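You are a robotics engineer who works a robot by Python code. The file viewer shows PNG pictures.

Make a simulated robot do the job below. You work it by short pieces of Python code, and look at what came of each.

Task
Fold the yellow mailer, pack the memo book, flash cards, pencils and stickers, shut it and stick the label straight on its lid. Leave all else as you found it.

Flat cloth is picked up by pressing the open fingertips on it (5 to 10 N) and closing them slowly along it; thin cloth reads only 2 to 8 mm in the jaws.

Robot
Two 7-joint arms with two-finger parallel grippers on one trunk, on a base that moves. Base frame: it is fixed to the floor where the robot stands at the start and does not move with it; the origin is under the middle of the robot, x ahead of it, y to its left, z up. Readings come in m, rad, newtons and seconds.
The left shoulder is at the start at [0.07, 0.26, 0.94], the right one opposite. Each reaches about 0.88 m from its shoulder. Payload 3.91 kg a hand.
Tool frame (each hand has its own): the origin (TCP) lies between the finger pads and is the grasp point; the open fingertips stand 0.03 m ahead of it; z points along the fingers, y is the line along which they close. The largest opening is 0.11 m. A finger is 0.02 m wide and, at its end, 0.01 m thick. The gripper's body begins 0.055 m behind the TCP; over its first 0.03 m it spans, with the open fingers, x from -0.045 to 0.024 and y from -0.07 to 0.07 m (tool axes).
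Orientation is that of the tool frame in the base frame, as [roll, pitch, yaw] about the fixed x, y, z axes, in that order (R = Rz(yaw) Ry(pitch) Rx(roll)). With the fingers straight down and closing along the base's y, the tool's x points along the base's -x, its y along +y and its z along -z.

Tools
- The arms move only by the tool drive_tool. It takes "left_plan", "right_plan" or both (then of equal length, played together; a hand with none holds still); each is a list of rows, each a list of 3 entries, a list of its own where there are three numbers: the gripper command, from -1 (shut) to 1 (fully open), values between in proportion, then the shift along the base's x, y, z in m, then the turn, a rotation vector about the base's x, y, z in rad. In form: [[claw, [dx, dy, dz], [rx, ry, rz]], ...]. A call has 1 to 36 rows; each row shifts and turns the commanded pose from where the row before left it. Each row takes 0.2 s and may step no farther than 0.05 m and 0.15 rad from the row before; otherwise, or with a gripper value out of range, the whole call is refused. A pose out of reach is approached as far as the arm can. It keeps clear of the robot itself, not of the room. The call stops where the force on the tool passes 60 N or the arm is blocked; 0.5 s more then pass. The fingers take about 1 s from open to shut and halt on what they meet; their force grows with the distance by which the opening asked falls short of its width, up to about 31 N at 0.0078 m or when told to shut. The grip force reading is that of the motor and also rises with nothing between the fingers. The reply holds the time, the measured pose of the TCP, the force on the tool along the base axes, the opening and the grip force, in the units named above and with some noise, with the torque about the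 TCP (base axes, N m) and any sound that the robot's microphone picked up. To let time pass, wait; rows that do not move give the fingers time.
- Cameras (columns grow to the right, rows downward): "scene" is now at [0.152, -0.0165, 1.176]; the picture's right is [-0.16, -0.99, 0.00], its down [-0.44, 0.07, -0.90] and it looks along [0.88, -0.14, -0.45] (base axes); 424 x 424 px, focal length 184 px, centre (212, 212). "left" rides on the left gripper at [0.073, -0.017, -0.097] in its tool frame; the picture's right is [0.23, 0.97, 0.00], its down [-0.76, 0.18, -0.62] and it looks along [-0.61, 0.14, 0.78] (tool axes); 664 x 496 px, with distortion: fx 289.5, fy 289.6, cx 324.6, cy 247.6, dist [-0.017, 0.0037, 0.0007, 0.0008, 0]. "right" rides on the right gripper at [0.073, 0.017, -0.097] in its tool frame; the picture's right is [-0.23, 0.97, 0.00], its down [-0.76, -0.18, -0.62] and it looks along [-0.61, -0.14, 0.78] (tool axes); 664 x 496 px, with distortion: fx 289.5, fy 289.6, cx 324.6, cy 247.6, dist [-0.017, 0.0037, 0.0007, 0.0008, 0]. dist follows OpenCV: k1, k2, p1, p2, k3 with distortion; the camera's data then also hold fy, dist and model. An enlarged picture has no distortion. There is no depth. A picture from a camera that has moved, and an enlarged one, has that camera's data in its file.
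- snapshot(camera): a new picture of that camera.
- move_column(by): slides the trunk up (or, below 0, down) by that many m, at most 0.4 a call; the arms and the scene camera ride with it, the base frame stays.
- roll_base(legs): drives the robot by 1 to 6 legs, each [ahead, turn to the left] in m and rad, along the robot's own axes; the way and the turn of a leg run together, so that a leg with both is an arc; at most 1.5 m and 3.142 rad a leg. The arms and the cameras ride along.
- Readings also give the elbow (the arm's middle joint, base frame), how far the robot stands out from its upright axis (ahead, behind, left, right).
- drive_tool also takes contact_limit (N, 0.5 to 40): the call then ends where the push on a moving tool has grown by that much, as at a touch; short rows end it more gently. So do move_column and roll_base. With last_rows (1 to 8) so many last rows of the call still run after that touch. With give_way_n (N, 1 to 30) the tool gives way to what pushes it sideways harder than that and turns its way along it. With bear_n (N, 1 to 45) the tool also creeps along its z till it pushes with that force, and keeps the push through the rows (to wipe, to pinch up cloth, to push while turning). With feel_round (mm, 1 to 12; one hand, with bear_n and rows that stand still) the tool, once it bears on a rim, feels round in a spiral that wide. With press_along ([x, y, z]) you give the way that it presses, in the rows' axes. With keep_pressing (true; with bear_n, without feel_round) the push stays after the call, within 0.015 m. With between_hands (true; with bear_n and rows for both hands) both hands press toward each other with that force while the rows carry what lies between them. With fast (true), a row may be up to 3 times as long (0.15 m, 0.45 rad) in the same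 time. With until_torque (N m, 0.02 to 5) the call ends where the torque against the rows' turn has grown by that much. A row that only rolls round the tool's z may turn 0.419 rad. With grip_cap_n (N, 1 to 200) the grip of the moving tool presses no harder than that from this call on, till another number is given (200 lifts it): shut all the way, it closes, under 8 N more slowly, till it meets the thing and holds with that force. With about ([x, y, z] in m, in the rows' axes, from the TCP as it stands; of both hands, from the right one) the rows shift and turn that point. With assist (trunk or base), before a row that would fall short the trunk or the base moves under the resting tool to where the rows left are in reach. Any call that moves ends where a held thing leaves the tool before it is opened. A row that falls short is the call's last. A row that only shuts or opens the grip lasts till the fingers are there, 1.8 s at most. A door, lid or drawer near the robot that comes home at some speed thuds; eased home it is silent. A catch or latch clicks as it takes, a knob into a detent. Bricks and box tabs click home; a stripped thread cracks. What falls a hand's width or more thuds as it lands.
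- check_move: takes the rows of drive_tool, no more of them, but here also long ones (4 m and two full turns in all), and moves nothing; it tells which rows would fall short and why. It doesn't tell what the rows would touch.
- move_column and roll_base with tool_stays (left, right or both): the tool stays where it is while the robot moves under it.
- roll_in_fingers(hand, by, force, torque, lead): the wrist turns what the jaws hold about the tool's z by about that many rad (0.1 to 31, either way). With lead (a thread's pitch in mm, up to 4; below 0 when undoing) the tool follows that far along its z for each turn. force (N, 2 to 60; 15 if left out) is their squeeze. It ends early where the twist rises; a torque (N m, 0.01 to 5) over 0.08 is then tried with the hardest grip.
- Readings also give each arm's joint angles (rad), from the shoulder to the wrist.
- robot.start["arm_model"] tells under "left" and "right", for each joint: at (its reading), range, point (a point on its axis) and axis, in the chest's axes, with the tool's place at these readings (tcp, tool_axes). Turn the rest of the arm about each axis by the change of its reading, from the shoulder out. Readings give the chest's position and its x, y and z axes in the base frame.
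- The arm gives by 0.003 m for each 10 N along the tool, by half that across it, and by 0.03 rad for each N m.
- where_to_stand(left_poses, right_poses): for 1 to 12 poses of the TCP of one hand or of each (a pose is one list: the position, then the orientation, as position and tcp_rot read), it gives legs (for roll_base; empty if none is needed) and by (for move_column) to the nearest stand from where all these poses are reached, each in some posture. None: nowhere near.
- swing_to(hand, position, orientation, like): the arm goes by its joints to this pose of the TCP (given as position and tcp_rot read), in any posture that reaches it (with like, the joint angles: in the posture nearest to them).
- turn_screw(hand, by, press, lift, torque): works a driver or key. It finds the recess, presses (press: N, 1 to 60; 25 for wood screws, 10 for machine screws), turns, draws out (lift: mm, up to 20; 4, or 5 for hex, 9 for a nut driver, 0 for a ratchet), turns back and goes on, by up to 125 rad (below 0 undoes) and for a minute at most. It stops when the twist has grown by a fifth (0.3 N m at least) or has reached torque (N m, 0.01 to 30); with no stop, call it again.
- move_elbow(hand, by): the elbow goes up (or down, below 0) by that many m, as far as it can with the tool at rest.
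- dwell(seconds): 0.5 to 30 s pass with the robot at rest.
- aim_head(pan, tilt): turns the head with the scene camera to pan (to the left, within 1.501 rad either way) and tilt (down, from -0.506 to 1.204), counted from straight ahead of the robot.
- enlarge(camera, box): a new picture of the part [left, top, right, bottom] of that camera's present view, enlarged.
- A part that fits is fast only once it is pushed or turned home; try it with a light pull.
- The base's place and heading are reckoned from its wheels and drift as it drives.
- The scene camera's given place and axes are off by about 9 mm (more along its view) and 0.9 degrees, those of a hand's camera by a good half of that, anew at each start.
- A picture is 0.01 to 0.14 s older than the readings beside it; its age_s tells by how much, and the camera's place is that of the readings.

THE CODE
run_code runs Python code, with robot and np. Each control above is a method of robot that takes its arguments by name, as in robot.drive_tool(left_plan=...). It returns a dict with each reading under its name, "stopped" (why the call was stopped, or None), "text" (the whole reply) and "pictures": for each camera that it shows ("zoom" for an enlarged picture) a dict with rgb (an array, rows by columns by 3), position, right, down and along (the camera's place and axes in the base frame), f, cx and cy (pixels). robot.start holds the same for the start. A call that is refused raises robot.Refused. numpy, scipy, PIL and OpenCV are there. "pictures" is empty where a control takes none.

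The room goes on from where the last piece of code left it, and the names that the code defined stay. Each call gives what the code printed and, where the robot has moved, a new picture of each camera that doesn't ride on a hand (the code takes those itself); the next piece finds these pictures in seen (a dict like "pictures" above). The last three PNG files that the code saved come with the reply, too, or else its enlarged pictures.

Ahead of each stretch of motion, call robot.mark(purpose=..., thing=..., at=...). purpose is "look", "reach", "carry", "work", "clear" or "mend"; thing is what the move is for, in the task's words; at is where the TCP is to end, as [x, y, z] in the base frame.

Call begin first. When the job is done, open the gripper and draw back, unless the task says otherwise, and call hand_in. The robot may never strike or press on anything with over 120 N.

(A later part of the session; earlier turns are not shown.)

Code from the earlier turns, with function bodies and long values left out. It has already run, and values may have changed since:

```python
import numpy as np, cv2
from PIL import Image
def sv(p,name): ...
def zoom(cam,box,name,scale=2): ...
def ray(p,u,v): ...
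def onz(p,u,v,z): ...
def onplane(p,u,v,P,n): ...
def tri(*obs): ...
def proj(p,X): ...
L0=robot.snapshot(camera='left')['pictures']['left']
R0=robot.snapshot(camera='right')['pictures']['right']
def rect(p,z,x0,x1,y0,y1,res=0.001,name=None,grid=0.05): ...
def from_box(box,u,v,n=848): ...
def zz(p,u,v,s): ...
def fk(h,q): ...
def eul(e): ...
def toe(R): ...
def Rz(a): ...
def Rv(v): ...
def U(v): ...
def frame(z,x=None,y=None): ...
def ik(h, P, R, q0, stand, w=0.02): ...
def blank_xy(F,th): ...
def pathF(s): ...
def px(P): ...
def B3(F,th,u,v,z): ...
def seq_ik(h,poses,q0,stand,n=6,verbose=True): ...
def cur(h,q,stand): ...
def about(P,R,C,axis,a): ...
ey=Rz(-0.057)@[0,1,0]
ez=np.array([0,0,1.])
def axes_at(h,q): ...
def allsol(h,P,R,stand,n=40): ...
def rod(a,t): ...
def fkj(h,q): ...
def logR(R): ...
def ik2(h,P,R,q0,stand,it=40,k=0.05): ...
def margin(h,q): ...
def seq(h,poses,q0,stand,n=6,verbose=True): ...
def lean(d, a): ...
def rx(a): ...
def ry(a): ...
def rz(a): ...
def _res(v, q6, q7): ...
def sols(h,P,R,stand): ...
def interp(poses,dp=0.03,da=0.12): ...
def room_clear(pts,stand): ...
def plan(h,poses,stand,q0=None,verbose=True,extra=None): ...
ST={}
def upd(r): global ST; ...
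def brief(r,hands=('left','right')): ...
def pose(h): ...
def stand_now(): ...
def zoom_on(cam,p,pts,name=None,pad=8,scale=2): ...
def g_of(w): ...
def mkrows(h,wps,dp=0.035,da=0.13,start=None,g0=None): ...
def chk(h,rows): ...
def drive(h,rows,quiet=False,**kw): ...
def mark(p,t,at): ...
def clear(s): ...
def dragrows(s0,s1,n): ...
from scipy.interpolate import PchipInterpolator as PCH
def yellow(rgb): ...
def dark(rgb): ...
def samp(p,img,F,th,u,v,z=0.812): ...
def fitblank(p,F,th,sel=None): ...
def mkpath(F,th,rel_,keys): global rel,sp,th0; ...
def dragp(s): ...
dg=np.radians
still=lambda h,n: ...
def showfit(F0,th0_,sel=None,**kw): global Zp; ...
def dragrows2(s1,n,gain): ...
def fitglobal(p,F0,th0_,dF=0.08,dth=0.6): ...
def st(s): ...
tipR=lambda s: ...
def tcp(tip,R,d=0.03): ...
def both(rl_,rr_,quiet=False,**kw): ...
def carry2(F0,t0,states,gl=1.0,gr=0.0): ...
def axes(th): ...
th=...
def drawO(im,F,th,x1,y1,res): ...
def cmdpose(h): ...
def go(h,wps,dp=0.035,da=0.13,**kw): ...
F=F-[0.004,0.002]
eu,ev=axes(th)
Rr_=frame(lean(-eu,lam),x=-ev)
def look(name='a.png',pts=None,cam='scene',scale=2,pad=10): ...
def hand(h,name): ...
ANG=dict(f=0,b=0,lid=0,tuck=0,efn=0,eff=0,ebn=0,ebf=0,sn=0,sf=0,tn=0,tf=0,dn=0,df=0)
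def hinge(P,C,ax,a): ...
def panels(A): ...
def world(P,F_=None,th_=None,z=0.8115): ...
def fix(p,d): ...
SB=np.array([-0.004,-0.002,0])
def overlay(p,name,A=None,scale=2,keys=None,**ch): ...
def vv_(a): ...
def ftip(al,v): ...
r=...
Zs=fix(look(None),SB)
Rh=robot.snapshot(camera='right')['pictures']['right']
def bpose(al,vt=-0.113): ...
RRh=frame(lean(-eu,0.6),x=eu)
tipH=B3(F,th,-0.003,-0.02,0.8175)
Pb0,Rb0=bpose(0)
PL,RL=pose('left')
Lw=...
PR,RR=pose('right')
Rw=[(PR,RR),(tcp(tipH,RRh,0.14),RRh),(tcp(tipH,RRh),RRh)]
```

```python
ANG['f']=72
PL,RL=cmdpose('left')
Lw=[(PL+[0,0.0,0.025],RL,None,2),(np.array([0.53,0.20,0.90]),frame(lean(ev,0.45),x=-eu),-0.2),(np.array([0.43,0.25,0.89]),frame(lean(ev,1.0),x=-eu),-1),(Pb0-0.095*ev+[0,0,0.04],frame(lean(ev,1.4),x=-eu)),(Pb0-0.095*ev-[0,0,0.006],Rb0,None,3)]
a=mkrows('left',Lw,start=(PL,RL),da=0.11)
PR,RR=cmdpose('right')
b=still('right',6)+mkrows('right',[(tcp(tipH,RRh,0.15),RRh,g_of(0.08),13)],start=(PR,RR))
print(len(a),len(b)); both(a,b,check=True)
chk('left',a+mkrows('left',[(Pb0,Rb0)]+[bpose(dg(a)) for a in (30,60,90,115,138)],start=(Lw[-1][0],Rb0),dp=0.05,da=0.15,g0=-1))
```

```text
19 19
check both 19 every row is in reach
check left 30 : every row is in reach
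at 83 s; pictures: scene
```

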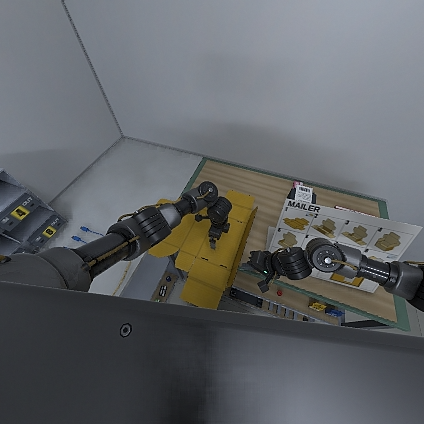

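```python
tipH=B3(F,th,0.003,-0.02,0.8175)
b=still('right',4)+mkrows('right',[(PR+[0,-0.012,0.035],RR,None,2),(tcp(tipH,RRh,0.15),RRh,g_of(0.08),13)],start=(PR,RR))
mark('reach','yellow mailer',Pb0)
both(a,b)
go('right',[(tcp(tipH,RRh,0.045),RRh)],dp=0.025,quiet=True)
go('right',[(tcp(tipH+[0,0,0.004],RRh),RRh),(tcp(tipH-[0,0,0.008],RRh),RRh)],dp=0.005,contact_limit=5)
drive('right',still('right',5),bear_n=24,press_along=[0,0,-1],keep_pressing=True)
Zs=fix(look(None),SB); overlay(Zs,'a.png'); Lh=hand('left','b.png'); overlay(Lh,'b.png',scale=1.5)
```

```text
t=88.2 stopped=None
 left p=[0.3745 0.2629 0.7898] e=[1.566 0.005 1.483] F=[0.2, 1.2, -0.2] T=[-0.01, -0.02, 0.03] open=0.0001 gf=23.9
   q=[-0.1   0.3  -1.44  0.84  1.42  0.36 -0.56] elbow=[0.1  0.36 1.02]
 right p=[0.5744 0.0153 0.9434] e=[-3.135  0.599 -1.654] F=[-0.3, 0.0, 1.1] T=[-0.03, 0.01, -0.05] open=0.0800 gf=0.1
   q=[ 0.95  0.6  -1.5   1.85 -0.77 -0.4   1.14] elbow=[ 0.54 -0.37  1.2 ]
 chest z 1.389 base [0.1198, 0.0118, 0.18] | left joints allow a turn about the tool's z of: [2.443, -5.585] | right joints allow a turn about the tool's z of: [1.92, -4.363]
t=92.0 stopped=stopped in row 6 (right hand): the force on the tool changed by as much as was asked; the commanded pose now lies on the row's line, as far along as the tool got
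 right p=[0.5774 0.0841 0.8409] e=[-3.14   0.599 -1.644] F=[-0.1, 0.6, 0.1] T=[-0.01, 0.03, -0.02] open=0.0800 gf=0.1
   q=[ 0.83  0.35 -1.56  1.44 -0.58 -0.34  0.91] elbow=[ 0.52 -0.28  1.14]
 chest z 1.390 base [0.1198, 0.0118, 0.18] | right joints allow a turn about the tool's z of: [3.142, -4.538] | stopped in row 6 (right hand): the force on the tool changed by as much as was asked; the commanded pose now lies on the row's line, as far along as the tool got
t=93.2 stopped=None
 right p=[0.5772 0.0836 0.8404] e=[-3.14   0.61  -1.644] F=[-1.8, -4.1, 23.0] T=[0.1, 0.14, -0.04] open=0.0801 gf=0.9
   q=[ 0.82  0.35 -1.56  1.42 -0.57 -0.32  0.9 ] elbow=[ 0.52 -0.28  1.14]
 chest z 1.388 base [0.1197, 0.0118, 0.18] | right joints allow a turn about the tool's z of: [3.142, -4.538]
at 93 s; pictures: scene, a.png, b.png
```

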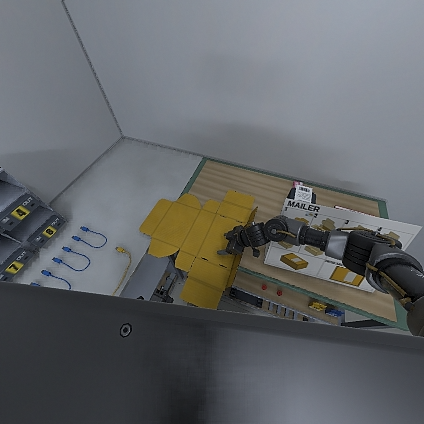

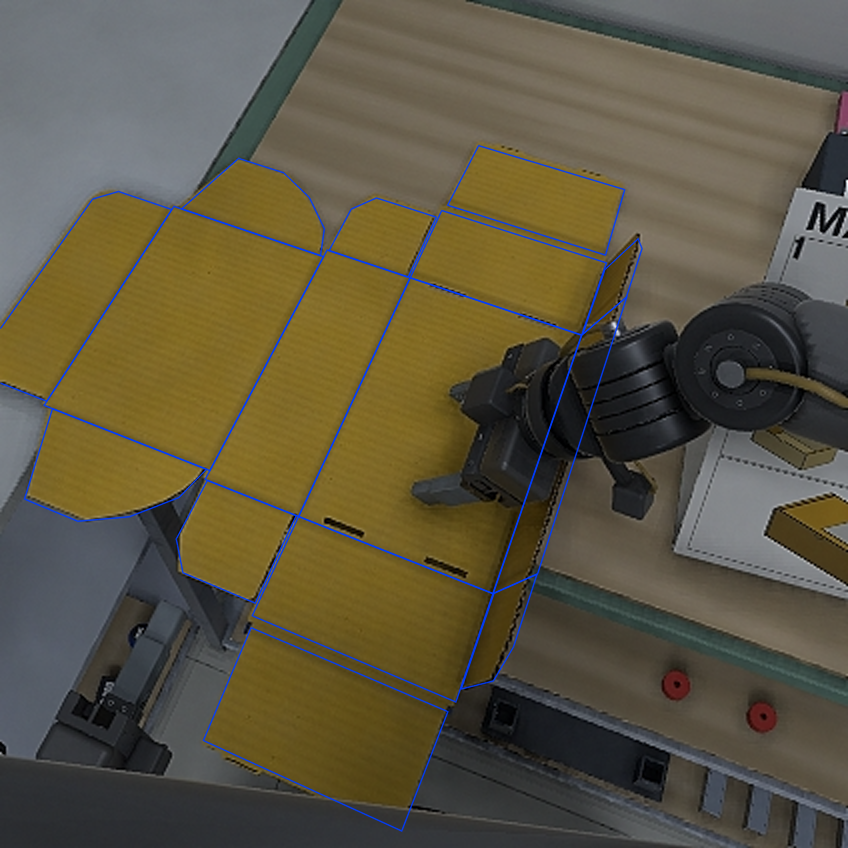

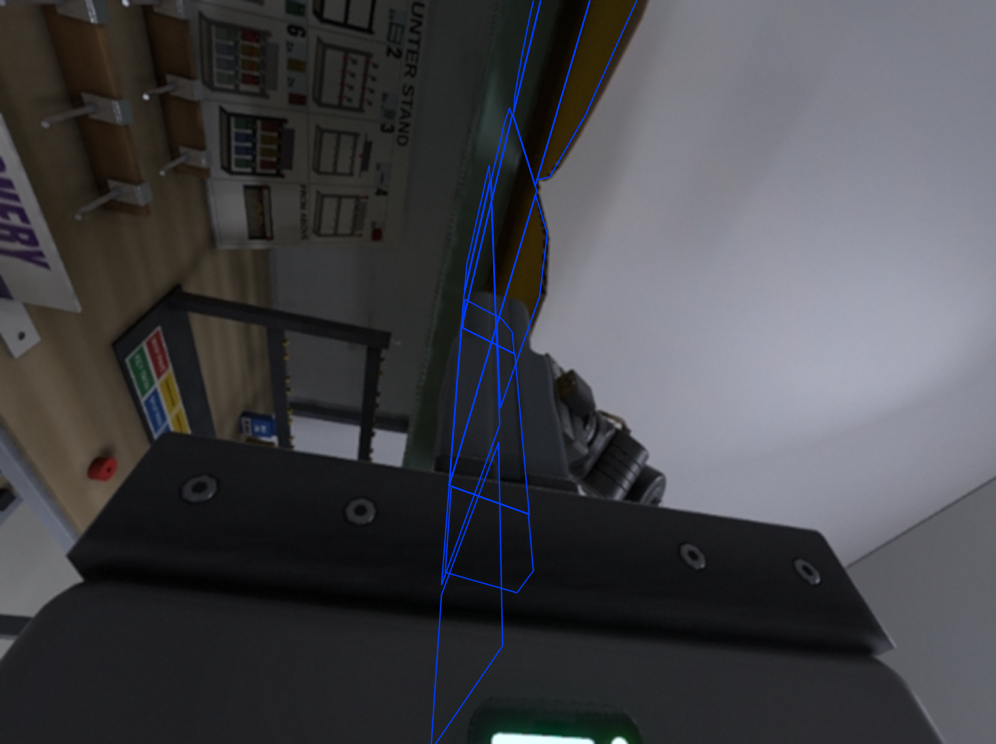

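```python
mark('work','yellow mailer',bpose(dg(95))[0])
r=go('left',[(Pb0-0.03*ev-[0,0,0.011],Rb0),(Pb0-[0,0,0.009],Rb0)],dp=0.012,contact_limit=5)
if not r['stopped']:
    r=drive('left',mkrows('left',[bpose(dg(a)) for a in (0,6,12,19,26,33,40)],start=cmdpose('left'))+still('left',2),contact_limit=14)
    Zs=fix(look(None),SB); overlay(Zs,'a.png',b=40)
    if not r['stopped']:
        r=drive('left',mkrows('left',[bpose(dg(a)) for a in (48,56,64,72,80,88,95)],start=cmdpose('left'))+still('left',3),contact_limit=14)
def bigpts(): return [B3(F,th,u,v,z) for u in (-0.25,0.2) for v in (-0.22,0.22) for z in (0.81,1.1)]
Zs=fix(look(None,bigpts()),SB); overlay(Zs,'b.png',b=95); Lh=hand('left','c.png'); overlay(Lh,'c.png',scale=1.5,b=95)
print(ST['right_ft_force'])
```

```text
t=98.3 stopped=None
 left p=[0.4715 0.2554 0.7913] e=[1.566 0.003 1.484] F=[0.3, 0.0, 0.5] T=[-0.01, 0.0, -0.01] open=0.0001 gf=24.2
   q=[ 0.01  0.25 -1.26  0.85  1.16  0.41 -0.68] elbow=[0.15 0.35 1.01]
 chest z 1.388 base [0.1198, 0.0118, 0.18] | left joints allow a turn about the tool's z of: [2.618, -5.411]
t=100.8 stopped=None
 left p=[0.4713 0.2501 0.8387] e=[ 1.452 -0.016  1.39 ] F=[1.2, 0.7, -6.9] T=[0.08, 0.17, 0.01] open=0.0001 gf=24.6
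   q=[ 0.03  0.36 -1.34  1.05  1.19  0.44 -0.75] elbow=[0.14 0.39 1.02]
 chest z 1.387 base [0.1198, 0.0118, 0.18] | left joints allow a turn about the tool's z of: [2.443, -5.236]
t=103.9 stopped=None
 left p=[0.4698 0.2101 0.8752] e=[1.606 0.022 0.999] F=[1.1, 3.9, -0.6] T=[0.05, 0.0, 0.1] open=0.0001 gf=23.9
   q=[ 0.25  0.63 -1.63  1.49  0.87  0.28 -0.87] elbow=[0.18 0.49 1.07]
 chest z 1.387 base [0.1198, 0.0118, 0.18] | left joints allow a turn about the tool's z of: [2.269, -4.887]
[-3.0, -2.3, 23.8]
at 104 s; pictures: scene, a.png, b.png, c.png
```

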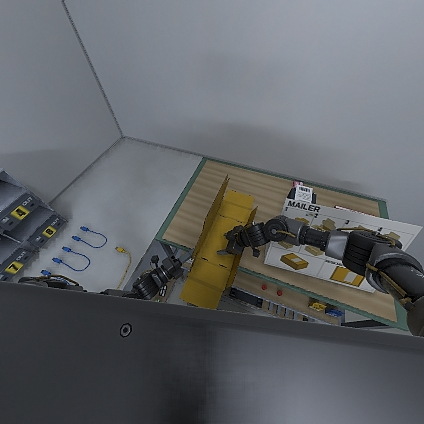

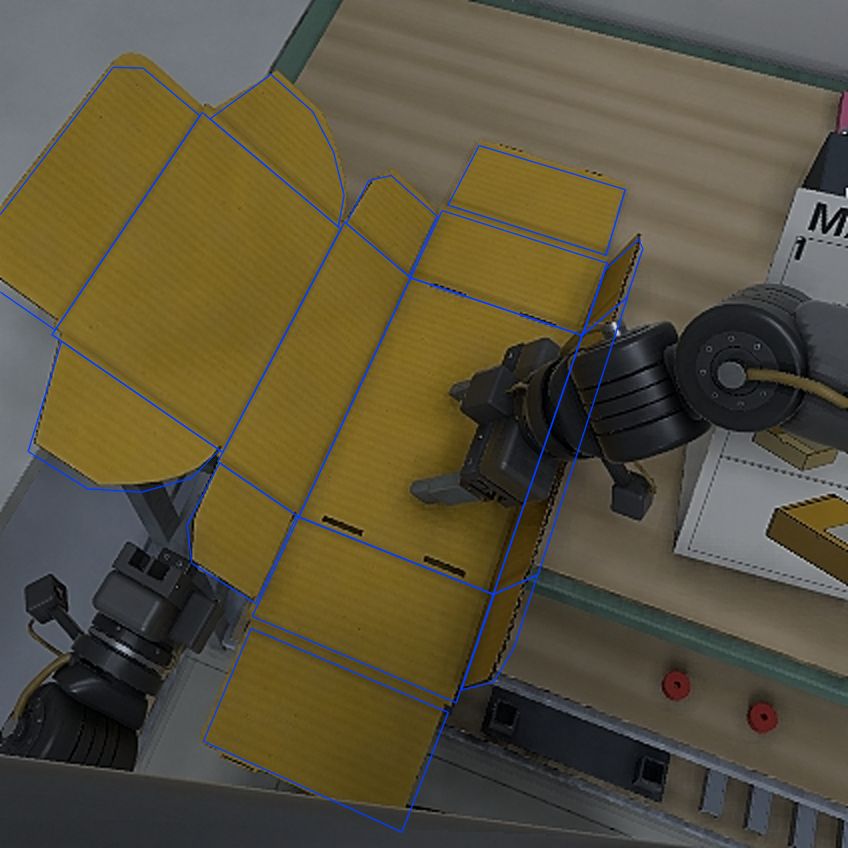

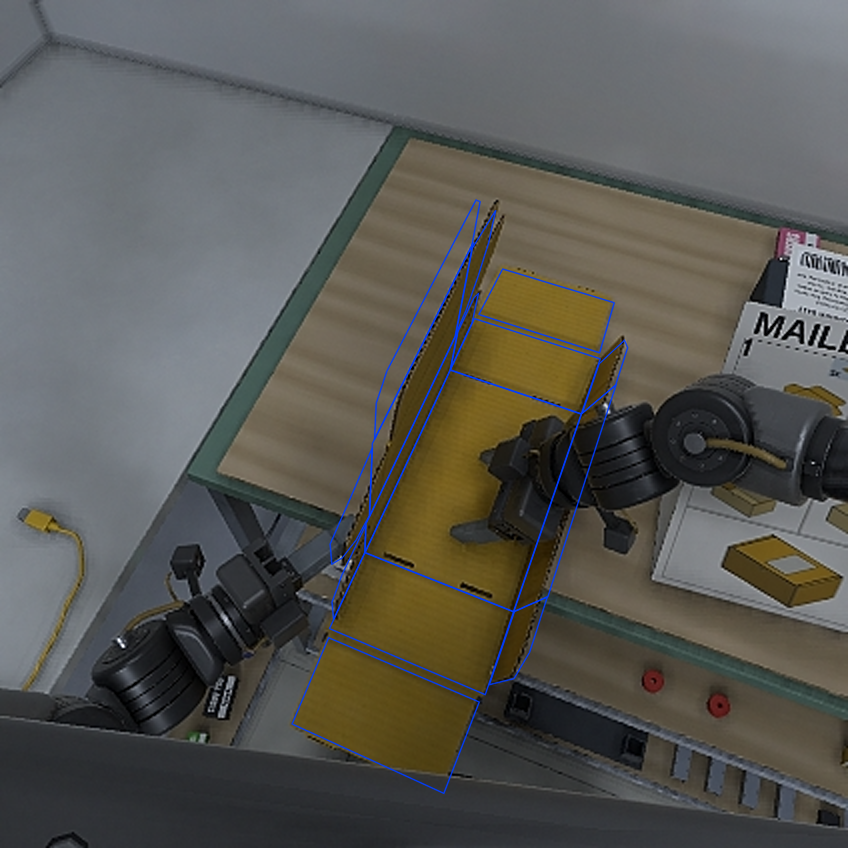

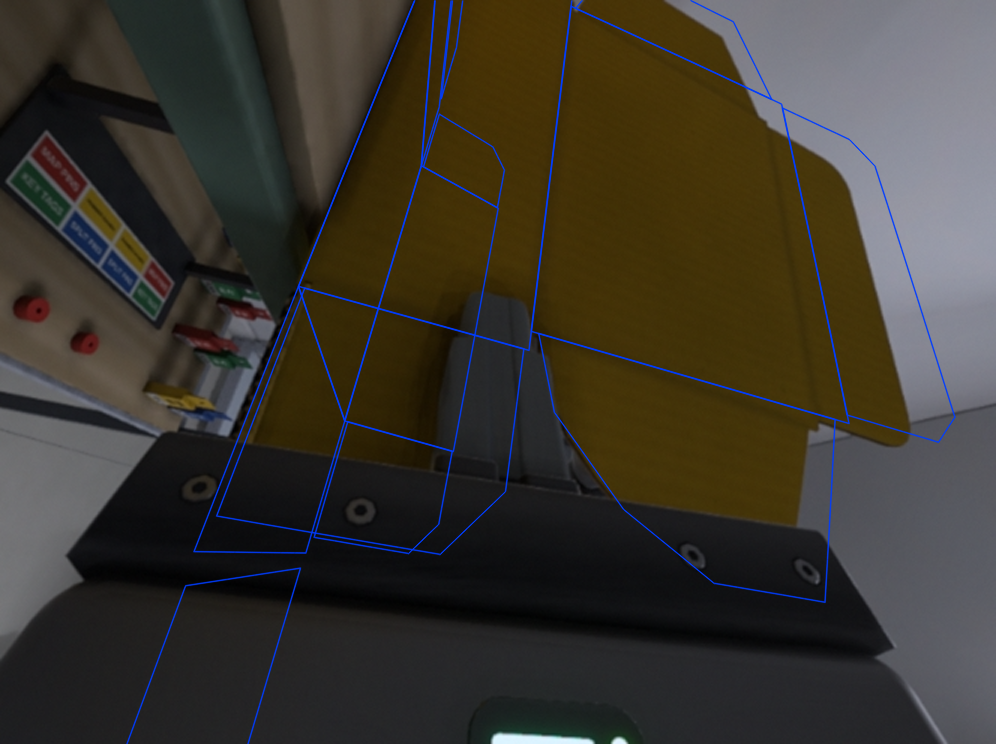

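```python
mark('work','yellow mailer',bpose(dg(135))[0])
r=drive('left',mkrows('left',[bpose(dg(a),-0.11) for a in (102,109,116,122,127,131,135)],start=cmdpose('left'))+still('left',3),contact_limit=10)
Zs=fix(look(None,bigpts()),SB); overlay(Zs,'b.png',b=135); Lh=hand('left','c.png'); overlay(Lh,'c.png',scale=1.5,b=135)
for i in range(4):
    r=upd(robot.dwell(seconds=2.0)); print(r['left_ft_force'],r['left_ft_torque'],r['right_ft_force'])
```

```text
t=106.7 stopped=stopped in row 9 (left hand): the force on the tool changed by as much as was asked; the commanded pose now lies on the row's line, as far along as the tool got
 left p=[0.4689 0.1685 0.8746] e=[1.984 0.17  1.117] F=[-0.1, 5.5, 2.7] T=[0.06, -0.03, 0.05] open=0.0001 gf=24.2
   q=[ 0.32  0.64 -1.64  1.79  0.67 -0.3  -0.85] elbow=[0.2  0.5  1.09]
 chest z 1.390 base [0.1198, 0.0118, 0.18] | left joints allow a turn about the tool's z of: [2.269, -4.538] | stopped in row 9 (left hand): the force on the tool changed by as much as was asked; the commanded pose now lies on the row's line, as far along as the tool got
[-0.7, 5.6, 2.2] [0.09, -0.04, 0.05] [-1.8, -3.6, 22.5]
[-1.3, 5.4, 1.6] [0.05, 0.0, 0.08] [-1.3, -4.2, 22.7]
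[-0.5, 4.9, 1.9] [0.06, 0.01, 0.06] [-2.0, -4.2, 23.3]
[-0.8, 4.6, 1.1] [0.0, 0.01, 0.05] [-1.9, -4.7, 22.9]
at 115 s; pictures: scene, b.png, c.png
```

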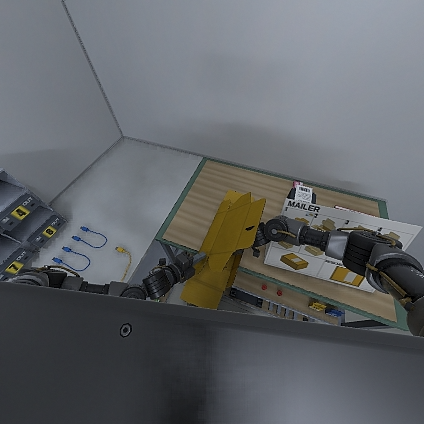

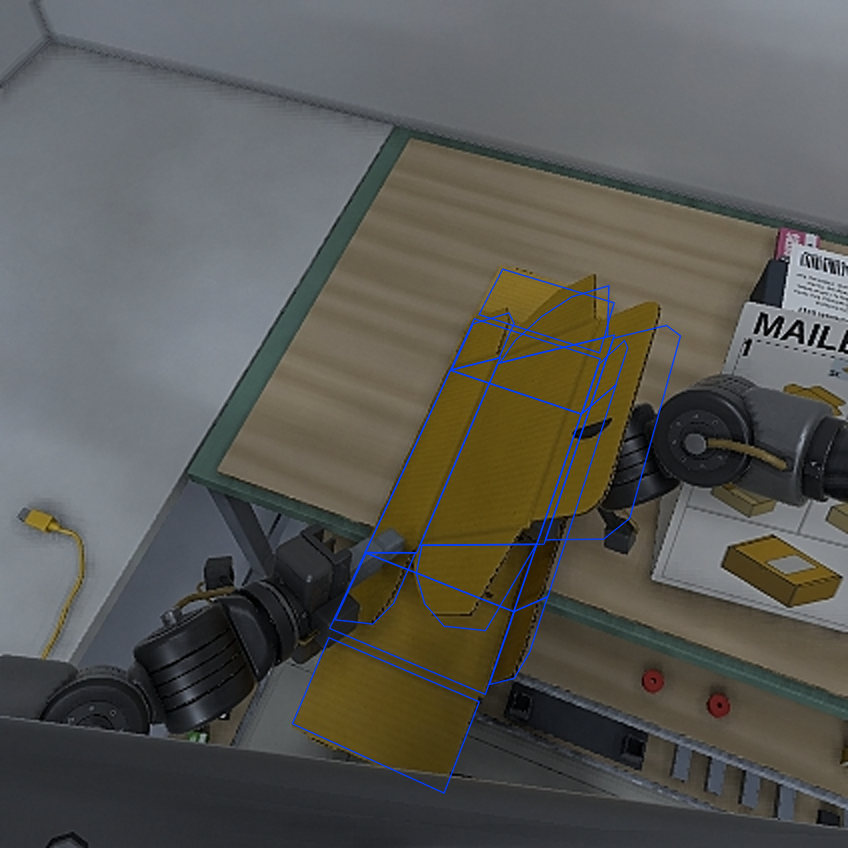

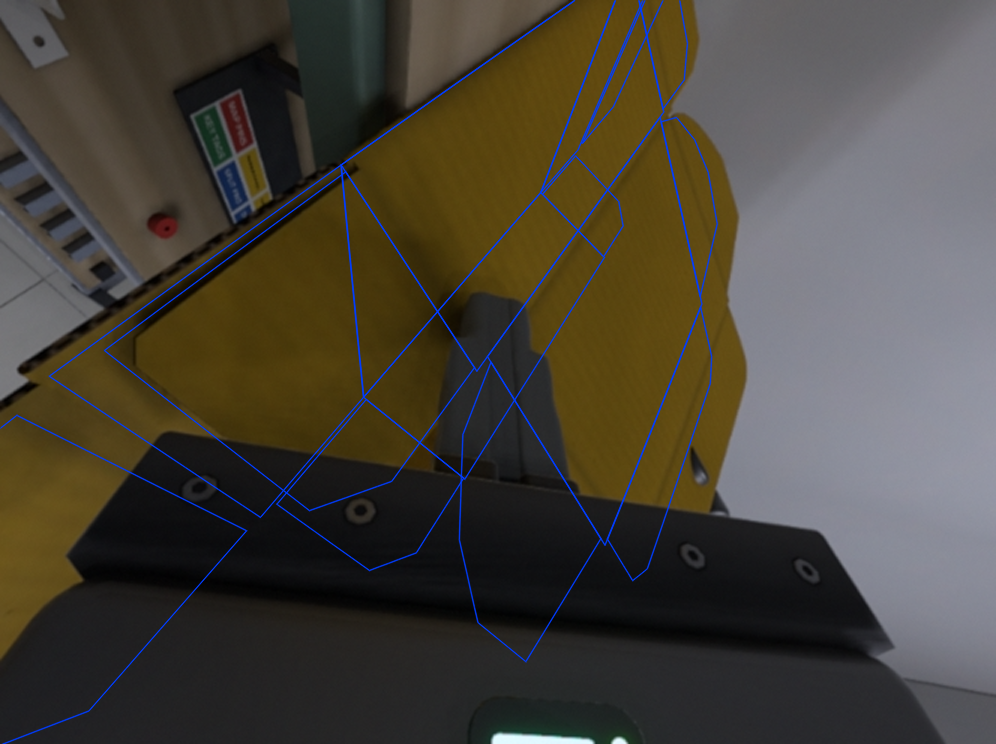

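```python
for i in range(3):
    r=upd(robot.dwell(seconds=4.0)); print(r['left_ft_force'],r['left_ft_torque'],r['right_ft_force'],r['left_position'])
```

```text
[-0.7, 5.3, 2.6] [0.04, -0.07, 0.07] [-0.8, -4.2, 23.4] [0.4701, 0.1686, 0.8762]
[-0.7, 3.8, 1.8] [0.02, -0.03, 0.07] [-1.4, -4.7, 22.7] [0.4701, 0.1685, 0.8762]
[0.4, 4.5, 3.1] [0.04, -0.05, 0.08] [-1.8, -4.9, 22.7] [0.4702, 0.1684, 0.8762]
at 127 s; pictures: scene
```

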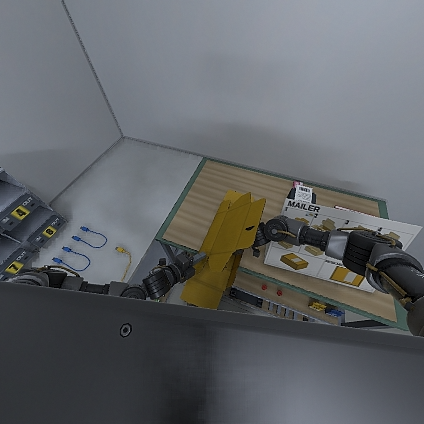

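```python
Ppark=np.array([0.37,0.37,0.93]); Rpark=frame(lean([1,-0.15,0],0.85),x=ey)
mark('clear','yellow mailer',Ppark)
w=[bpose(dg(a),-0.112) for a in (122,108,94,80,66)]; Pe,Re=bpose(dg(54),-0.118)
w+=[(Pe,Re),(Pe-0.085*ev-0.02*eu+[0,0,0.005],Re),(Ppark,Rpark)]
rows=mkrows('left',w,start=cmdpose('left'),dp=0.03)
if 'every row' in chk('left',rows): drive('left',rows)
Zs=fix(look(None,bigpts()),SB); overlay(Zs,'a.png',b=62); Lh=hand('left','c.png'); overlay(Lh,'c.png',scale=1.5,b=62)
```

```text
check left 20 : every row is in reach
t=131.1 stopped=None
 left p=[0.3706 0.3698 0.9304] e=[2.296 0.053 1.459] F=[-0.7, -0.3, -0.9] T=[0.01, 0.01, 0.0] open=0.0001 gf=24.1
   q=[ 0.07  1.14 -1.46  2.22  0.75 -0.59 -0.87] elbow=[0.1  0.61 1.2 ]
 chest z 1.389 base [0.1198, 0.0118, 0.18] | left joints allow a turn about the tool's z of: [2.094, -3.84]
at 131 s; pictures: scene, a.png, c.png
```

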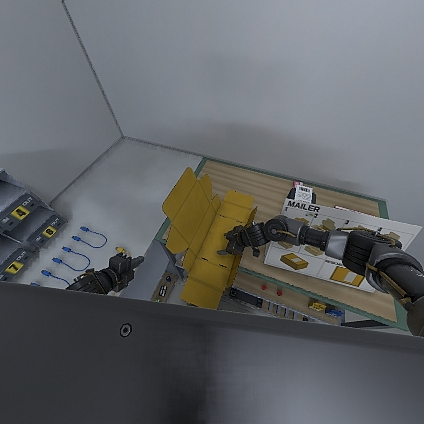

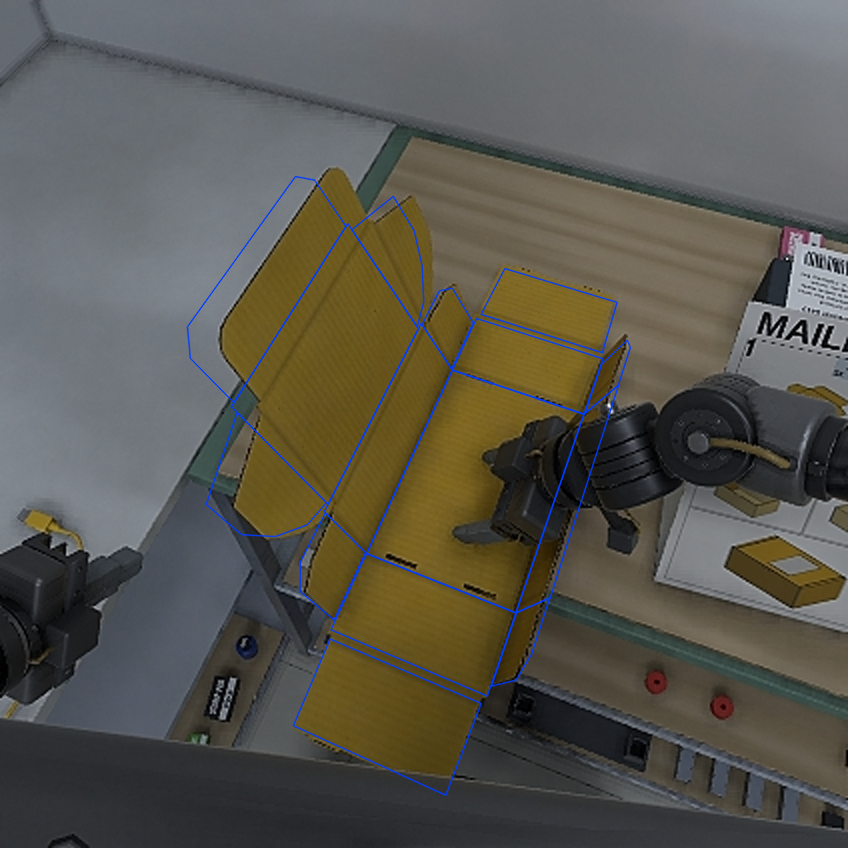

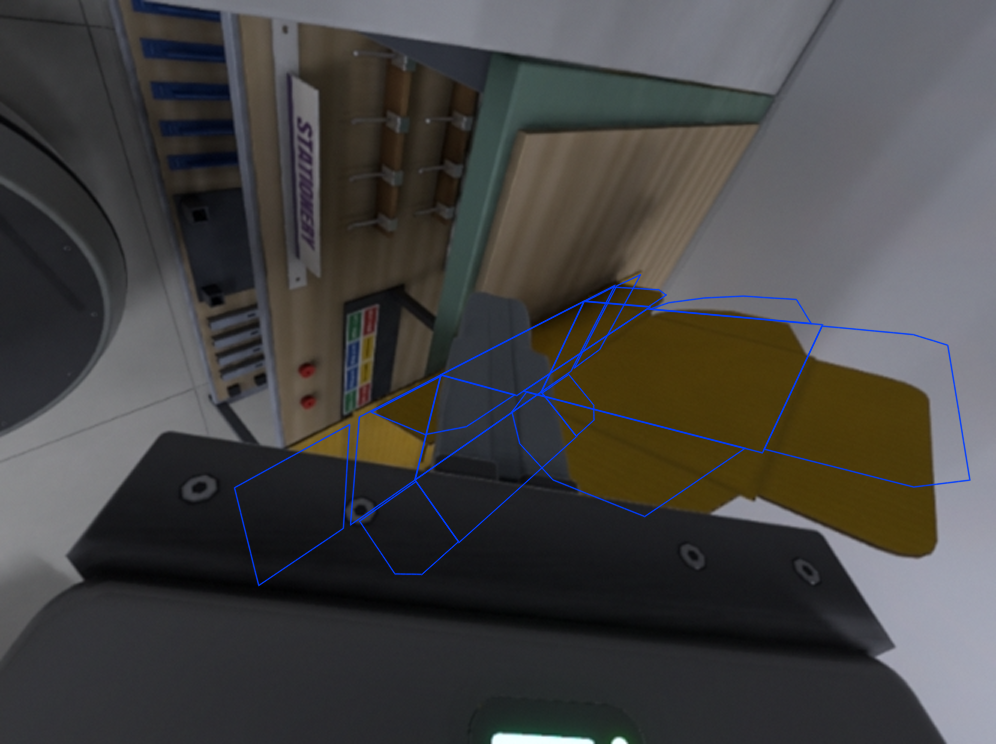

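```python
ANG.update(b=66,lid=1)
F=F+[0.001,0.0015]; eu,ev=axes(th)
vp=0.045; up=0.0795
Rp=frame(lean(ev,0.06),x=ev); Pp=B3(F,th,up,vp,0.880)
FB=np.array([0.598,0.232]); thB=dg(-183.0)
kp=np.array([[*F,th],[0.622,0.17,th-dg(10)],[0.64,0.228,th-dg(34)],[0.625,0.243,th-dg(62)],[*FB,thB]]); d=np.r_[0,np.cumsum(np.linalg.norm(np.diff(kp,axis=0)*[1,1,0.2],axis=1))]; sp=PCH(d/d[-1],kp)
def clear2(v):
    Pn=panels(ANG); W=np.concatenate([np.concatenate([np.linspace(P[i],P[(i+1)%len(P)],6) for i in range(len(P))]) for P in Pn.values()]); W=world(W,v[:2],v[2])
    low=W[W[:,2]<0.83]
    db=np.hypot(np.maximum(0,np.maximum(0.546-W[:,0],W[:,0]-0.74)),np.maximum(0,W[:,1]+0.09)).min()
    cab=np.array([[0.425,0.54],[0.425,0.51],[0.41,0.475],[0.38,0.453],[0.33,0.445]]); dc=np.linalg.norm(low[:,None,:2]-cab[None],axis=2).min()
    tipL=pose('left')[0]+0.03*pose('left')[1][:,2]
    return np.round([*v[:2],np.degrees(v[2]),db,dc,np.linalg.norm(W-tipL,axis=1).min()],3)
for s in np.linspace(0,1,11): print(clear2(sp(s)))
def held(v,P0,R0,F0,t0):
    M=Rz(v[2]-t0); return np.r_[v[:2],0]+M@(P0-np.r_[F0,0]),M@R0
PR,RR=cmdpose('right')
Rw=[(PR,RR),(PR-0.10*RR[:,2],RR),(Pp+0.012*eu+[0,0,0.075],Rp),(Pp,Rp)]+[held(sp(s),Pp,Rp,F,th) for s in (0.25,0.5,0.75,1)]
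plan('right',Rw,stand_now());
chk('right',mkrows('right',Rw[1:],start=(PR,RR),dp=0.05,da=0.15))
```

```text
[  0.602   0.101 -94.773   0.076   0.247   0.122]
[  0.612   0.137 -98.728   0.102   0.192   0.095]
[   0.621    0.167 -104.182    0.117    0.139    0.095]
[   0.63     0.194 -111.455    0.125    0.087    0.099]
[   0.637    0.216 -120.698    0.125    0.052    0.1  ]
[   0.64     0.23  -130.46     0.105    0.047    0.1  ]
[   0.636    0.237 -140.901    0.062    0.04     0.075]
[   0.629    0.242 -151.809    0.044    0.023    0.071]
[   0.621    0.243 -162.359    0.036    0.042    0.082]
[   0.61     0.239 -172.731    0.034    0.077    0.099]
[   0.598    0.232 -183.       0.031    0.114    0.111]
right 0 m 0.28 q [ 0.97  0.32 -1.85  1.4  -0.39 -0.23  1.05] elbow [ 0.54 -0.27  1.17] wrist [ 0.57 -0.03  0.99]
right 1 m 0.48 q [ 0.95  0.55 -1.59  1.75 -0.65 -0.35  1.07] elbow [ 0.53 -0.35  1.19] wrist [ 0.57 -0.08  1.07]
right 2 m 0.43 q [ 1.51  0.13 -2.13  1.53 -1.01 -0.1   0.1 ] elbow [ 0.61 -0.19  1.35] wrist [0.63 0.01 1.14]
right 3 m 0.45 q [ 1.32  0.07 -2.11  1.29 -0.97 -0.15 -0.05] elbow [ 0.59 -0.17  1.28] wrist [0.63 0.02 1.07]
right 4 m 0.30 q [ 1.19 -0.1  -1.83  0.92 -1.16 -0.23 -0.05] elbow [ 0.56 -0.11  1.24] wrist [0.63 0.09 1.07]
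right 5 m 0.15 q [ 1.06 -0.25 -1.5   0.64 -1.27 -0.5   0.12] elbow [ 0.52 -0.06  1.22] wrist [0.61 0.15 1.07]
right 6 m 0.09 q [ 0.91 -0.31 -1.15  0.65 -1.36 -0.9   0.52] elbow [ 0.49 -0.04  1.18] wrist [0.56 0.18 1.07]
right 7 m 0.03 q [ 0.76 -0.37 -0.91  0.71 -1.43 -1.2   0.97] elbow [ 0.45 -0.03  1.15] wrist [0.52 0.2  1.07]
min margin 0.03 cost 5.3
check right 29 : right hand would fall short: row 29 (row 29: the arm would meet the robot's body; short by 0.014 m and 0.105 rad; the last pose is in reach with the trunk moved by -0.05 m; with assist the robot looks for a place from which the rows are in reach)
at 131 s; pictures: scene
```

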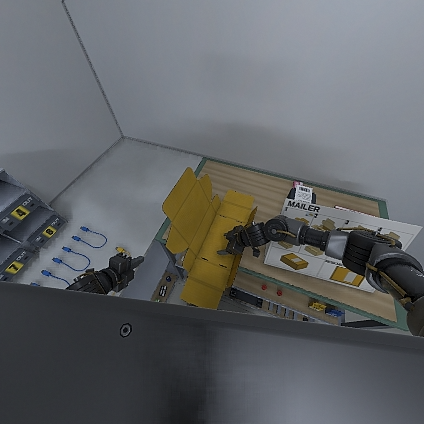

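```python
ZB=0.811
def BX(u,v,z,F_=None,th_=None): return B3(F if F_ is None else F_,th if th_ is None else th_,u,v,ZB+z)
def fingerpose(tipc,z,ydir,w,camdir):
    """tipc: centre of the tool finger's tip; ydir: from the tool finger toward the other; w: opening; camdir: rough side of the camera"""
    R=frame(z,y=ydir); yv=R[:,1].copy()
    if R[:,0]@camdir<0: R=R@np.diag([-1.,-1,1])
    return np.array(tipc)+yv*(w/2+0.0045)-0.03*R[:,2],R,g_of(w)
def earpose(s,wall,phi,F_=None,th_=None,al=None):
    eu_,ev_=axes(th if th_ is None else th_); k=1 if wall=='f' else -1; ph=dg(phi)
    if al is None: al=88 if wall=='f' else np.interp(phi,[0,50,90,155],[66,71,66,58])
    al=dg(al); e=k*np.cos(al)*eu_+np.sin(al)*ez; m=k*np.sin(al)*eu_-np.cos(al)*ez
    d=s*ev_*np.cos(ph)-m*np.sin(ph); n=m*np.cos(ph)+s*ev_*np.sin(ph); nh=U(n*[1,1,0])
    r=np.interp(phi,[70,110],[0.074,0.028]) if wall=='b' else 0.05
    c=BX(k*0.079,s*0.119,0,F_,th_)+r*e+0.055*d
    rad=0.0015+0.006*abs(nh@eu_)+0.009*abs(nh@ev_); c=c+rad*nh
    c[2]=ZB+(np.interp(phi,[0,60,110,155],[0.035,0.04,0.04,0.034]) if wall=='b' else 0.04)
    w=np.interp(phi,[0,30,90],[0.11,0.11,0.055]) if wall=='b' else 0.0
    ln=0.1 if wall=='b' else 0.3
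    if wall=='f':
        R=frame(lean(-s*ev_,ln),x=s*ev_); return tcp(c,R),R,-1
    return fingerpose(c,lean(-s*ev_,ln),eu_,w,s*ev_)
def two(A,Bn,s,ln,camdir,F_=None,th_=None):
    eu_,ev_=axes(th if th_ is None else th_); A=BX(*A,F_,th_); Bn=BX(*Bn,F_,th_); y=U(Bn-A); z=lean(-s*ev_,ln); z=U(z-(z@y)*y)
    return fingerpose(A,z,y,np.linalg.norm(Bn-A)-0.009,camdir)
def keyposes(FB,thB):
    eu_,ev_=axes(thB); K={}
    Rp_=frame(lean(ev_,0.0),x=ev_)
    K['R pinch f']=('right',[(BX(0.08,0.06,0.07,FB,thB),Rp_)])
    K['L pinch f']=('left',[(BX(0.08,-0.06,0.07,FB,thB),frame([0,0,-1],x=-ev_))])
    for s,h in ((-1,'left'),(1,'right')):
        for wl in 'bf': K[h[0]+' ear '+wl]=(h,[earpose(s,wl,p,FB,thB)[:2] for p in (0,50,100,155)])
        cam=s*ev_
        K[h[0]+' roll']=(h,[two(A,Bn,s,ln,cam,FB,thB)[:2] for A,Bn,ln in [((0,s*.3,0),(.105,s*.3,0),.35),((0,s*.245,.105),(.105,s*.24,.095),.4),((0,s*.13,.125),(.09,s*.10,.062),.2),((0,s*.075,.095),(.09,s*.075,.06),.1)]]+
            [fingerpose(BX(0,s*.07,.075,FB,thB),[0,0,-1],s*ev_,0.1,-eu_)[:2],fingerpose(BX(0,s*.105,.025,FB,thB),[0,0,-1],s*ev_,0.012,-eu_)[:2]])
    K['R pinch ear']=('right',[(BX(-0.03,0.119,0.07,FB,thB),frame(lean(-eu_,0.15),x=eu_))])
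    return K
for stand in [(0.12,0.012,0.18,1.33),(0.165,0.028,0.40,1.39),(0.165,0.028,0.40,1.32),(0.165,0.028,0.40,1.24),(0.165,0.028,0.30,1.28),(0.16,0.11,0.2,1.32)]:
    K=keyposes(FB,thB); print(stand,{k:round(float(plan(h,p,stand,verbose=False)[0]),2) for k,(h,p) in K.items()})
```

```text
(0.12, 0.012, 0.18, 1.33) {'R pinch f': 0.14, 'L pinch f': 0.44, 'l ear b': 0.45, 'l ear f': 0.56, 'l roll': 0.38, 'r ear b': 0.24, 'r ear f': 0.44, 'r roll': 0.01, 'R pinch ear': 0.22}
(0.165, 0.028, 0.4, 1.39) {'R pinch f': 0.32, 'L pinch f': 0.45, 'l ear b': 0.39, 'l ear f': 0.57, 'l roll': 0.36, 'r ear b': 0.45, 'r ear f': 0.47, 'r roll': -1.0, 'R pinch ear': 0.29}
(0.165, 0.028, 0.4, 1.32) {'R pinch f': 0.3, 'L pinch f': 0.42, 'l ear b': 0.44, 'l ear f': 0.55, 'l roll': 0.39, 'r ear b': 0.43, 'r ear f': 0.26, 'r roll': -1.0, 'R pinch ear': 0.38}
(0.165, 0.028, 0.4, 1.24) {'R pinch f': 0.29, 'L pinch f': 0.4, 'l ear b': 0.43, 'l ear f': 0.45, 'l roll': -0.9, 'r ear b': 0.4, 'r ear f': -1.0, 'r roll': -1.0, 'R pinch ear': 0.32}
(0.165, 0.028, 0.3, 1.28) {'R pinch f': 0.24, 'L pinch f': 0.39, 'l ear b': 0.43, 'l ear f': 0.52, 'l roll': 0.23, 'r ear b': 0.41, 'r ear f': 0.17, 'r roll': -1.0, 'R pinch ear': 0.39}
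(0.16, 0.11, 0.2, 1.32) {'R pinch f': 0.31, 'L pinch f': 0.41, 'l ear b': 0.46, 'l ear f': 0.55, 'l roll': 0.23, 'r ear b': 0.44, 'r ear f': 0.28, 'r roll': -1.0, 'R pinch ear': 0.25}
at 131 s; pictures: none, as the robot has not moved
```

```python
Rw=[(Pp+0.012*eu+[0,0,0.075],Rp),(Pp,Rp)]+[held(sp(s),Pp,Rp,F,th) for s in (0.25,0.5,0.75,1)]
for stand in [(0.12,0.012,0.36,1.39),(0.12,0.012,0.36,1.33),(0.145,0.019,0.36,1.35),(0.145,0.019,0.42,1.35),(0.16,0.023,0.38,1.36)]:
    K=keyposes(FB,thB); K.pop('r roll'); K['turn']=('right',Rw); print(stand,{k:round(float(plan(h,p,stand,verbose=False)[0]),2) for k,(h,p) in K.items()})
# how far forward does the robot's body reach at table height?
PL,RL=pose('left')
for x in (0.2,0.12,0.05,0.0):
    c=Rz(0.18); P=np.array([0.12,0.012,0])+c@[x,0.0,0.81]; R=frame(c@[-0.3,-1,-0.6],x=c@[1,0,0])
    print(x,robot.check_move(left_plan=[[-1,list(map(float,P-PL)),list(map(float,logR(R@RL.T)))]])['text'][:230])
```

```text
(0.12, 0.012, 0.36, 1.39) {'R pinch f': 0.31, 'L pinch f': 0.48, 'l ear b': 0.31, 'l ear f': 0.55, 'l roll': -0.9, 'r ear b': 0.42, 'r ear f': 0.61, 'R pinch ear': 0.33, 'turn': 0.23}
(0.12, 0.012, 0.36, 1.33) {'R pinch f': 0.3, 'L pinch f': 0.44, 'l ear b': 0.31, 'l ear f': 0.53, 'l roll': 0.31, 'r ear b': 0.45, 'r ear f': 0.45, 'R pinch ear': 0.26, 'turn': 0.23}
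(0.145, 0.019, 0.36, 1.35) {'R pinch f': 0.29, 'L pinch f': 0.41, 'l ear b': 0.39, 'l ear f': 0.53, 'l roll': 0.4, 'r ear b': 0.47, 'r ear f': 0.43, 'R pinch ear': 0.27, 'turn': 0.21}
(0.145, 0.019, 0.42, 1.35) {'R pinch f': 0.34, 'L pinch f': 0.43, 'l ear b': 0.32, 'l ear f': 0.5, 'l roll': 0.31, 'r ear b': 0.48, 'r ear f': 0.39, 'R pinch ear': 0.3, 'turn': 0.29}
(0.16, 0.023, 0.38, 1.36) {'R pinch f': 0.3, 'L pinch f': 0.44, 'l ear b': 0.4, 'l ear f': 0.53, 'l roll': 0.38, 'r ear b': 0.46, 'r ear f': 0.41, 'R pinch ear': 0.31, 'turn': 0.24}
0.2 every row is in reach
0.12 every row is in reach
0.05 every row is in reach
0.0 every row is in reach
at 131 s; pictures: scene
```

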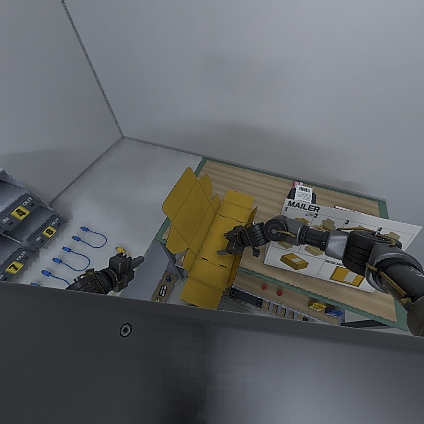

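```python
mark('reach','yellow mailer',Pp)
PR,RR=cmdpose('right')
Ph=Pp+0.014*eu+[0,0,0.062]
go('right',[(PR-0.085*RR[:,2]+[0,0,0.012],RR),(Ph,Rp,g_of(0.07))],dp=0.03)
brief(robot.roll_base(legs=[[0.03,0.21]],tool_stays='right'))
brief(robot.move_column(by=-0.035,tool_stays='right'),('right',))
upd(robot.aim_head(pan=-0.02,tilt=0.95))
Zs=fix(look(None,bigpts()),SB); overlay(Zs,'a.png'); Rh=hand('right','c.png'); overlay(Rh,'c.png',scale=1.5)
```

```text
t=135.0 stopped=None
 right p=[0.6374 0.007  0.9396] e=[-3.14  -0.071 -0.089] F=[-0.8, 0.5, -0.2] T=[-0.03, -0.05, -0.03] open=0.0699 gf=0.0
   q=[ 1.36  0.18 -1.92  1.48 -1.17 -0.24  0.  ] elbow=[ 0.61 -0.2   1.3 ]
 chest z 1.389 base [0.1198, 0.0118, 0.18] | right joints allow a turn about the tool's z of: [3.142, -3.316]
t=137.7 stopped=None
 left p=[0.3213 0.4236 0.9292] e=[2.298 0.053 1.668] F=[0.3, -0.9, 0.7] T=[0.0, -0.01, 0.01] open=0.0001 gf=23.7
   q=[ 0.07  1.14 -1.45  2.22  0.74 -0.59 -0.87] elbow=[0.   0.6  1.21]
 right p=[0.6378 0.0046 0.9379] e=[-3.135 -0.072 -0.091] F=[-1.7, -0.5, -0.4] T=[0.01, 0.01, 0.0] open=0.0699 gf=0.1
   q=[ 1.35  0.47 -1.94  1.84 -1.17 -0.39  0.26] elbow=[ 0.68 -0.2   1.3 ]
 chest z 1.389 base [0.1465, 0.0182, 0.387]
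t=139.0 stopped=None
 right p=[0.6378 0.0045 0.9382] e=[-3.135 -0.072 -0.091] F=[-0.3, 0.4, 0.8] T=[0.02, 0.03, -0.04] open=0.0699 gf=0.1
   q=[ 1.41  0.48 -1.92  1.92 -1.23 -0.35  0.32] elbow=[ 0.69 -0.2   1.29]
 chest z 1.355 base [0.1464, 0.0181, 0.387]
at 140 s; pictures: scene, a.png, c.png
```

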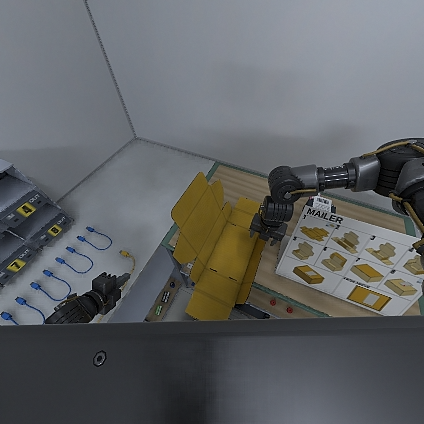

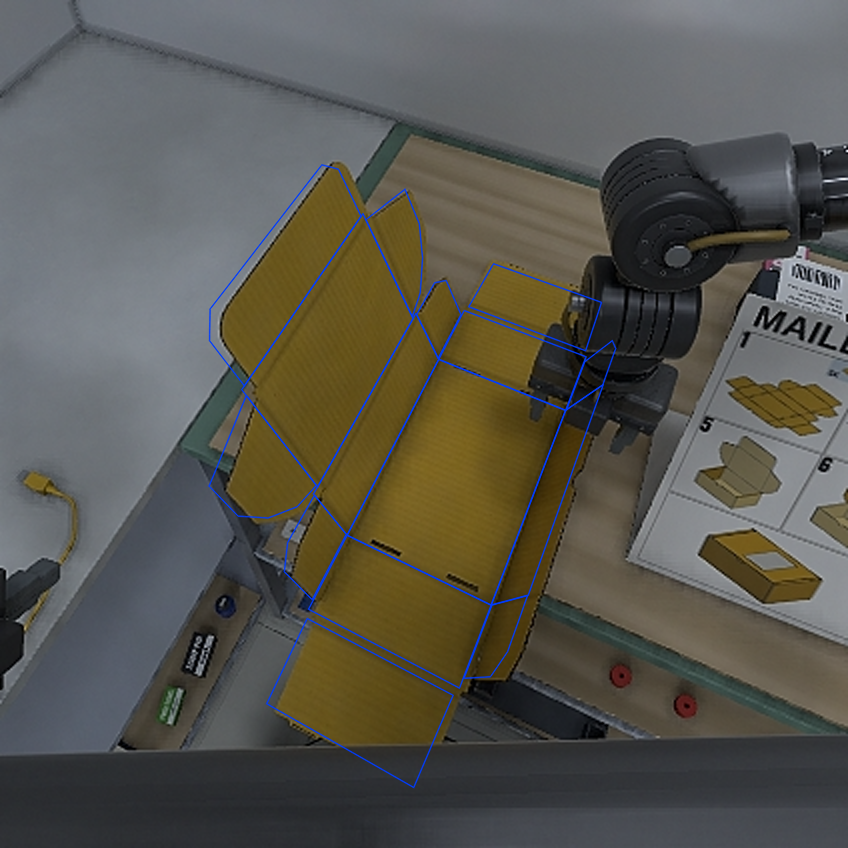

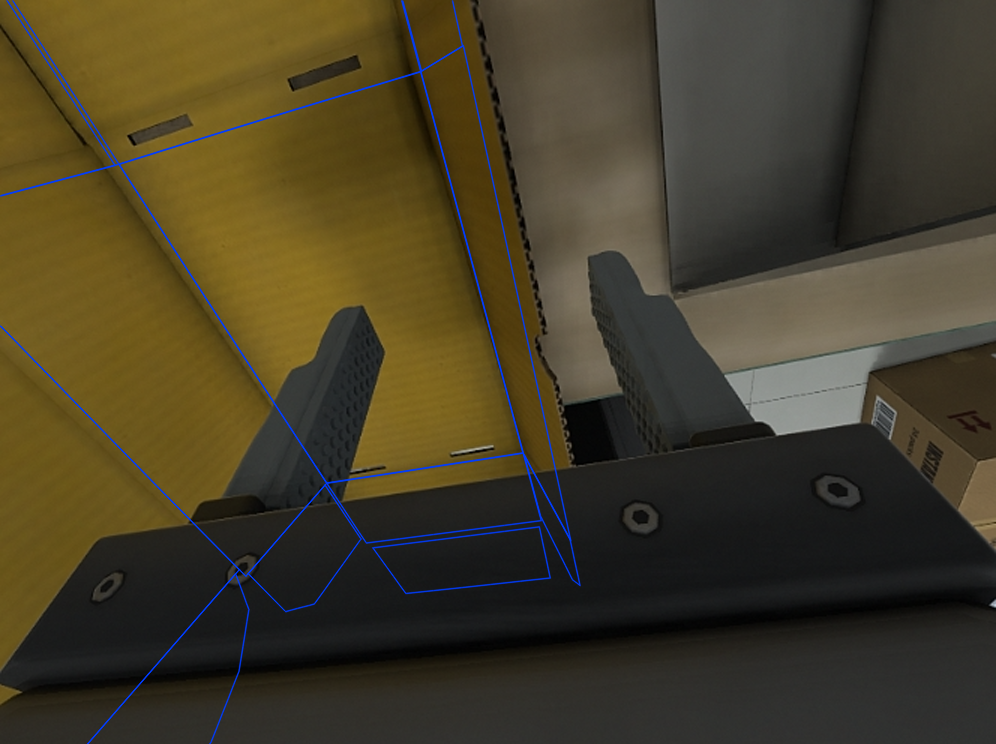

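```python
def toolpts(h,pts,st=None):
    st=st or ST; return np.array(pts)@eul(st[h+'_tcp_rot']).T+np.array(st[h+'_position'])
def mark_img(p,P,name,scale=1.5):
    im=cv2.resize(p['rgb'],None,fx=scale,fy=scale,interpolation=cv2.INTER_CUBIC); im=np.clip(im.astype(float)*1.6,0,255).astype(np.uint8)
    for u,v in (proj(p,P)+0.5)*scale-0.5: cv2.drawMarker(im,(int(round(u)),int(round(v))),(255,0,0),cv2.MARKER_CROSS,9,1)
    Image.fromarray(im).save(name)
r=robot.enlarge(camera='right',box=[200,150,460,300]); Zf=r['pictures']['zoom']; upd(r) if 'right_position' in r else None
w=ST['right_opening']; T=[[x,y*w/2,0.03] for x in (-.01,.01) for y in (-1,1)]
mark_img(Zf,toolpts('right',T),'a.png'); print(proj(Zf,toolpts('right',T))*1.5, Zf['rgb'].shape)
st0=robot.start
T=[[x,y*0.055,0.03] for x in (-.01,.01) for y in (-1,1)]
def crop(p,box,k):
    q=dict(p); q['rgb']=cv2.resize(p['rgb'][box[1]:box[3],box[0]:box[2]],None,fx=k,fy=k,interpolation=cv2.INTER_CUBIC)
    q['f']=p['f']*k; q['fy']=p.get('fy',p['f'])*k; q['cx']=(p['cx']-box[0]+0.5)*k-0.5; q['cy']=(p['cy']-box[1]+0.5)*k-0.5; return q
cR=crop(R0,[160,140,500,290],3); cL=crop(L0,[160,140,500,290],3)
mark_img(cR,toolpts('right',T,st0),'b.png',1); mark_img(cL,toolpts('left',T,st0),'c.png',1)
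print(proj(cR,toolpts('right',T,st0)),proj(cL,toolpts('left',T,st0)))
```

```text
[[252.5326 411.791 ]
 [744.7174 316.1222]
 [199.478  292.5574]
 [731.8538 179.7226]] (498, 664, 3)
[[221.859  300.6906]
 [832.9639 182.5988]
 [173.5976 209.8819]
 [834.0375  70.5419]] [[151.3259 190.6281]
 [770.0053 309.4641]
 [149.6393  77.992 ]
 [819.3091 218.1879]]
at 140 s; pictures: a.png, b.png, c.png
```

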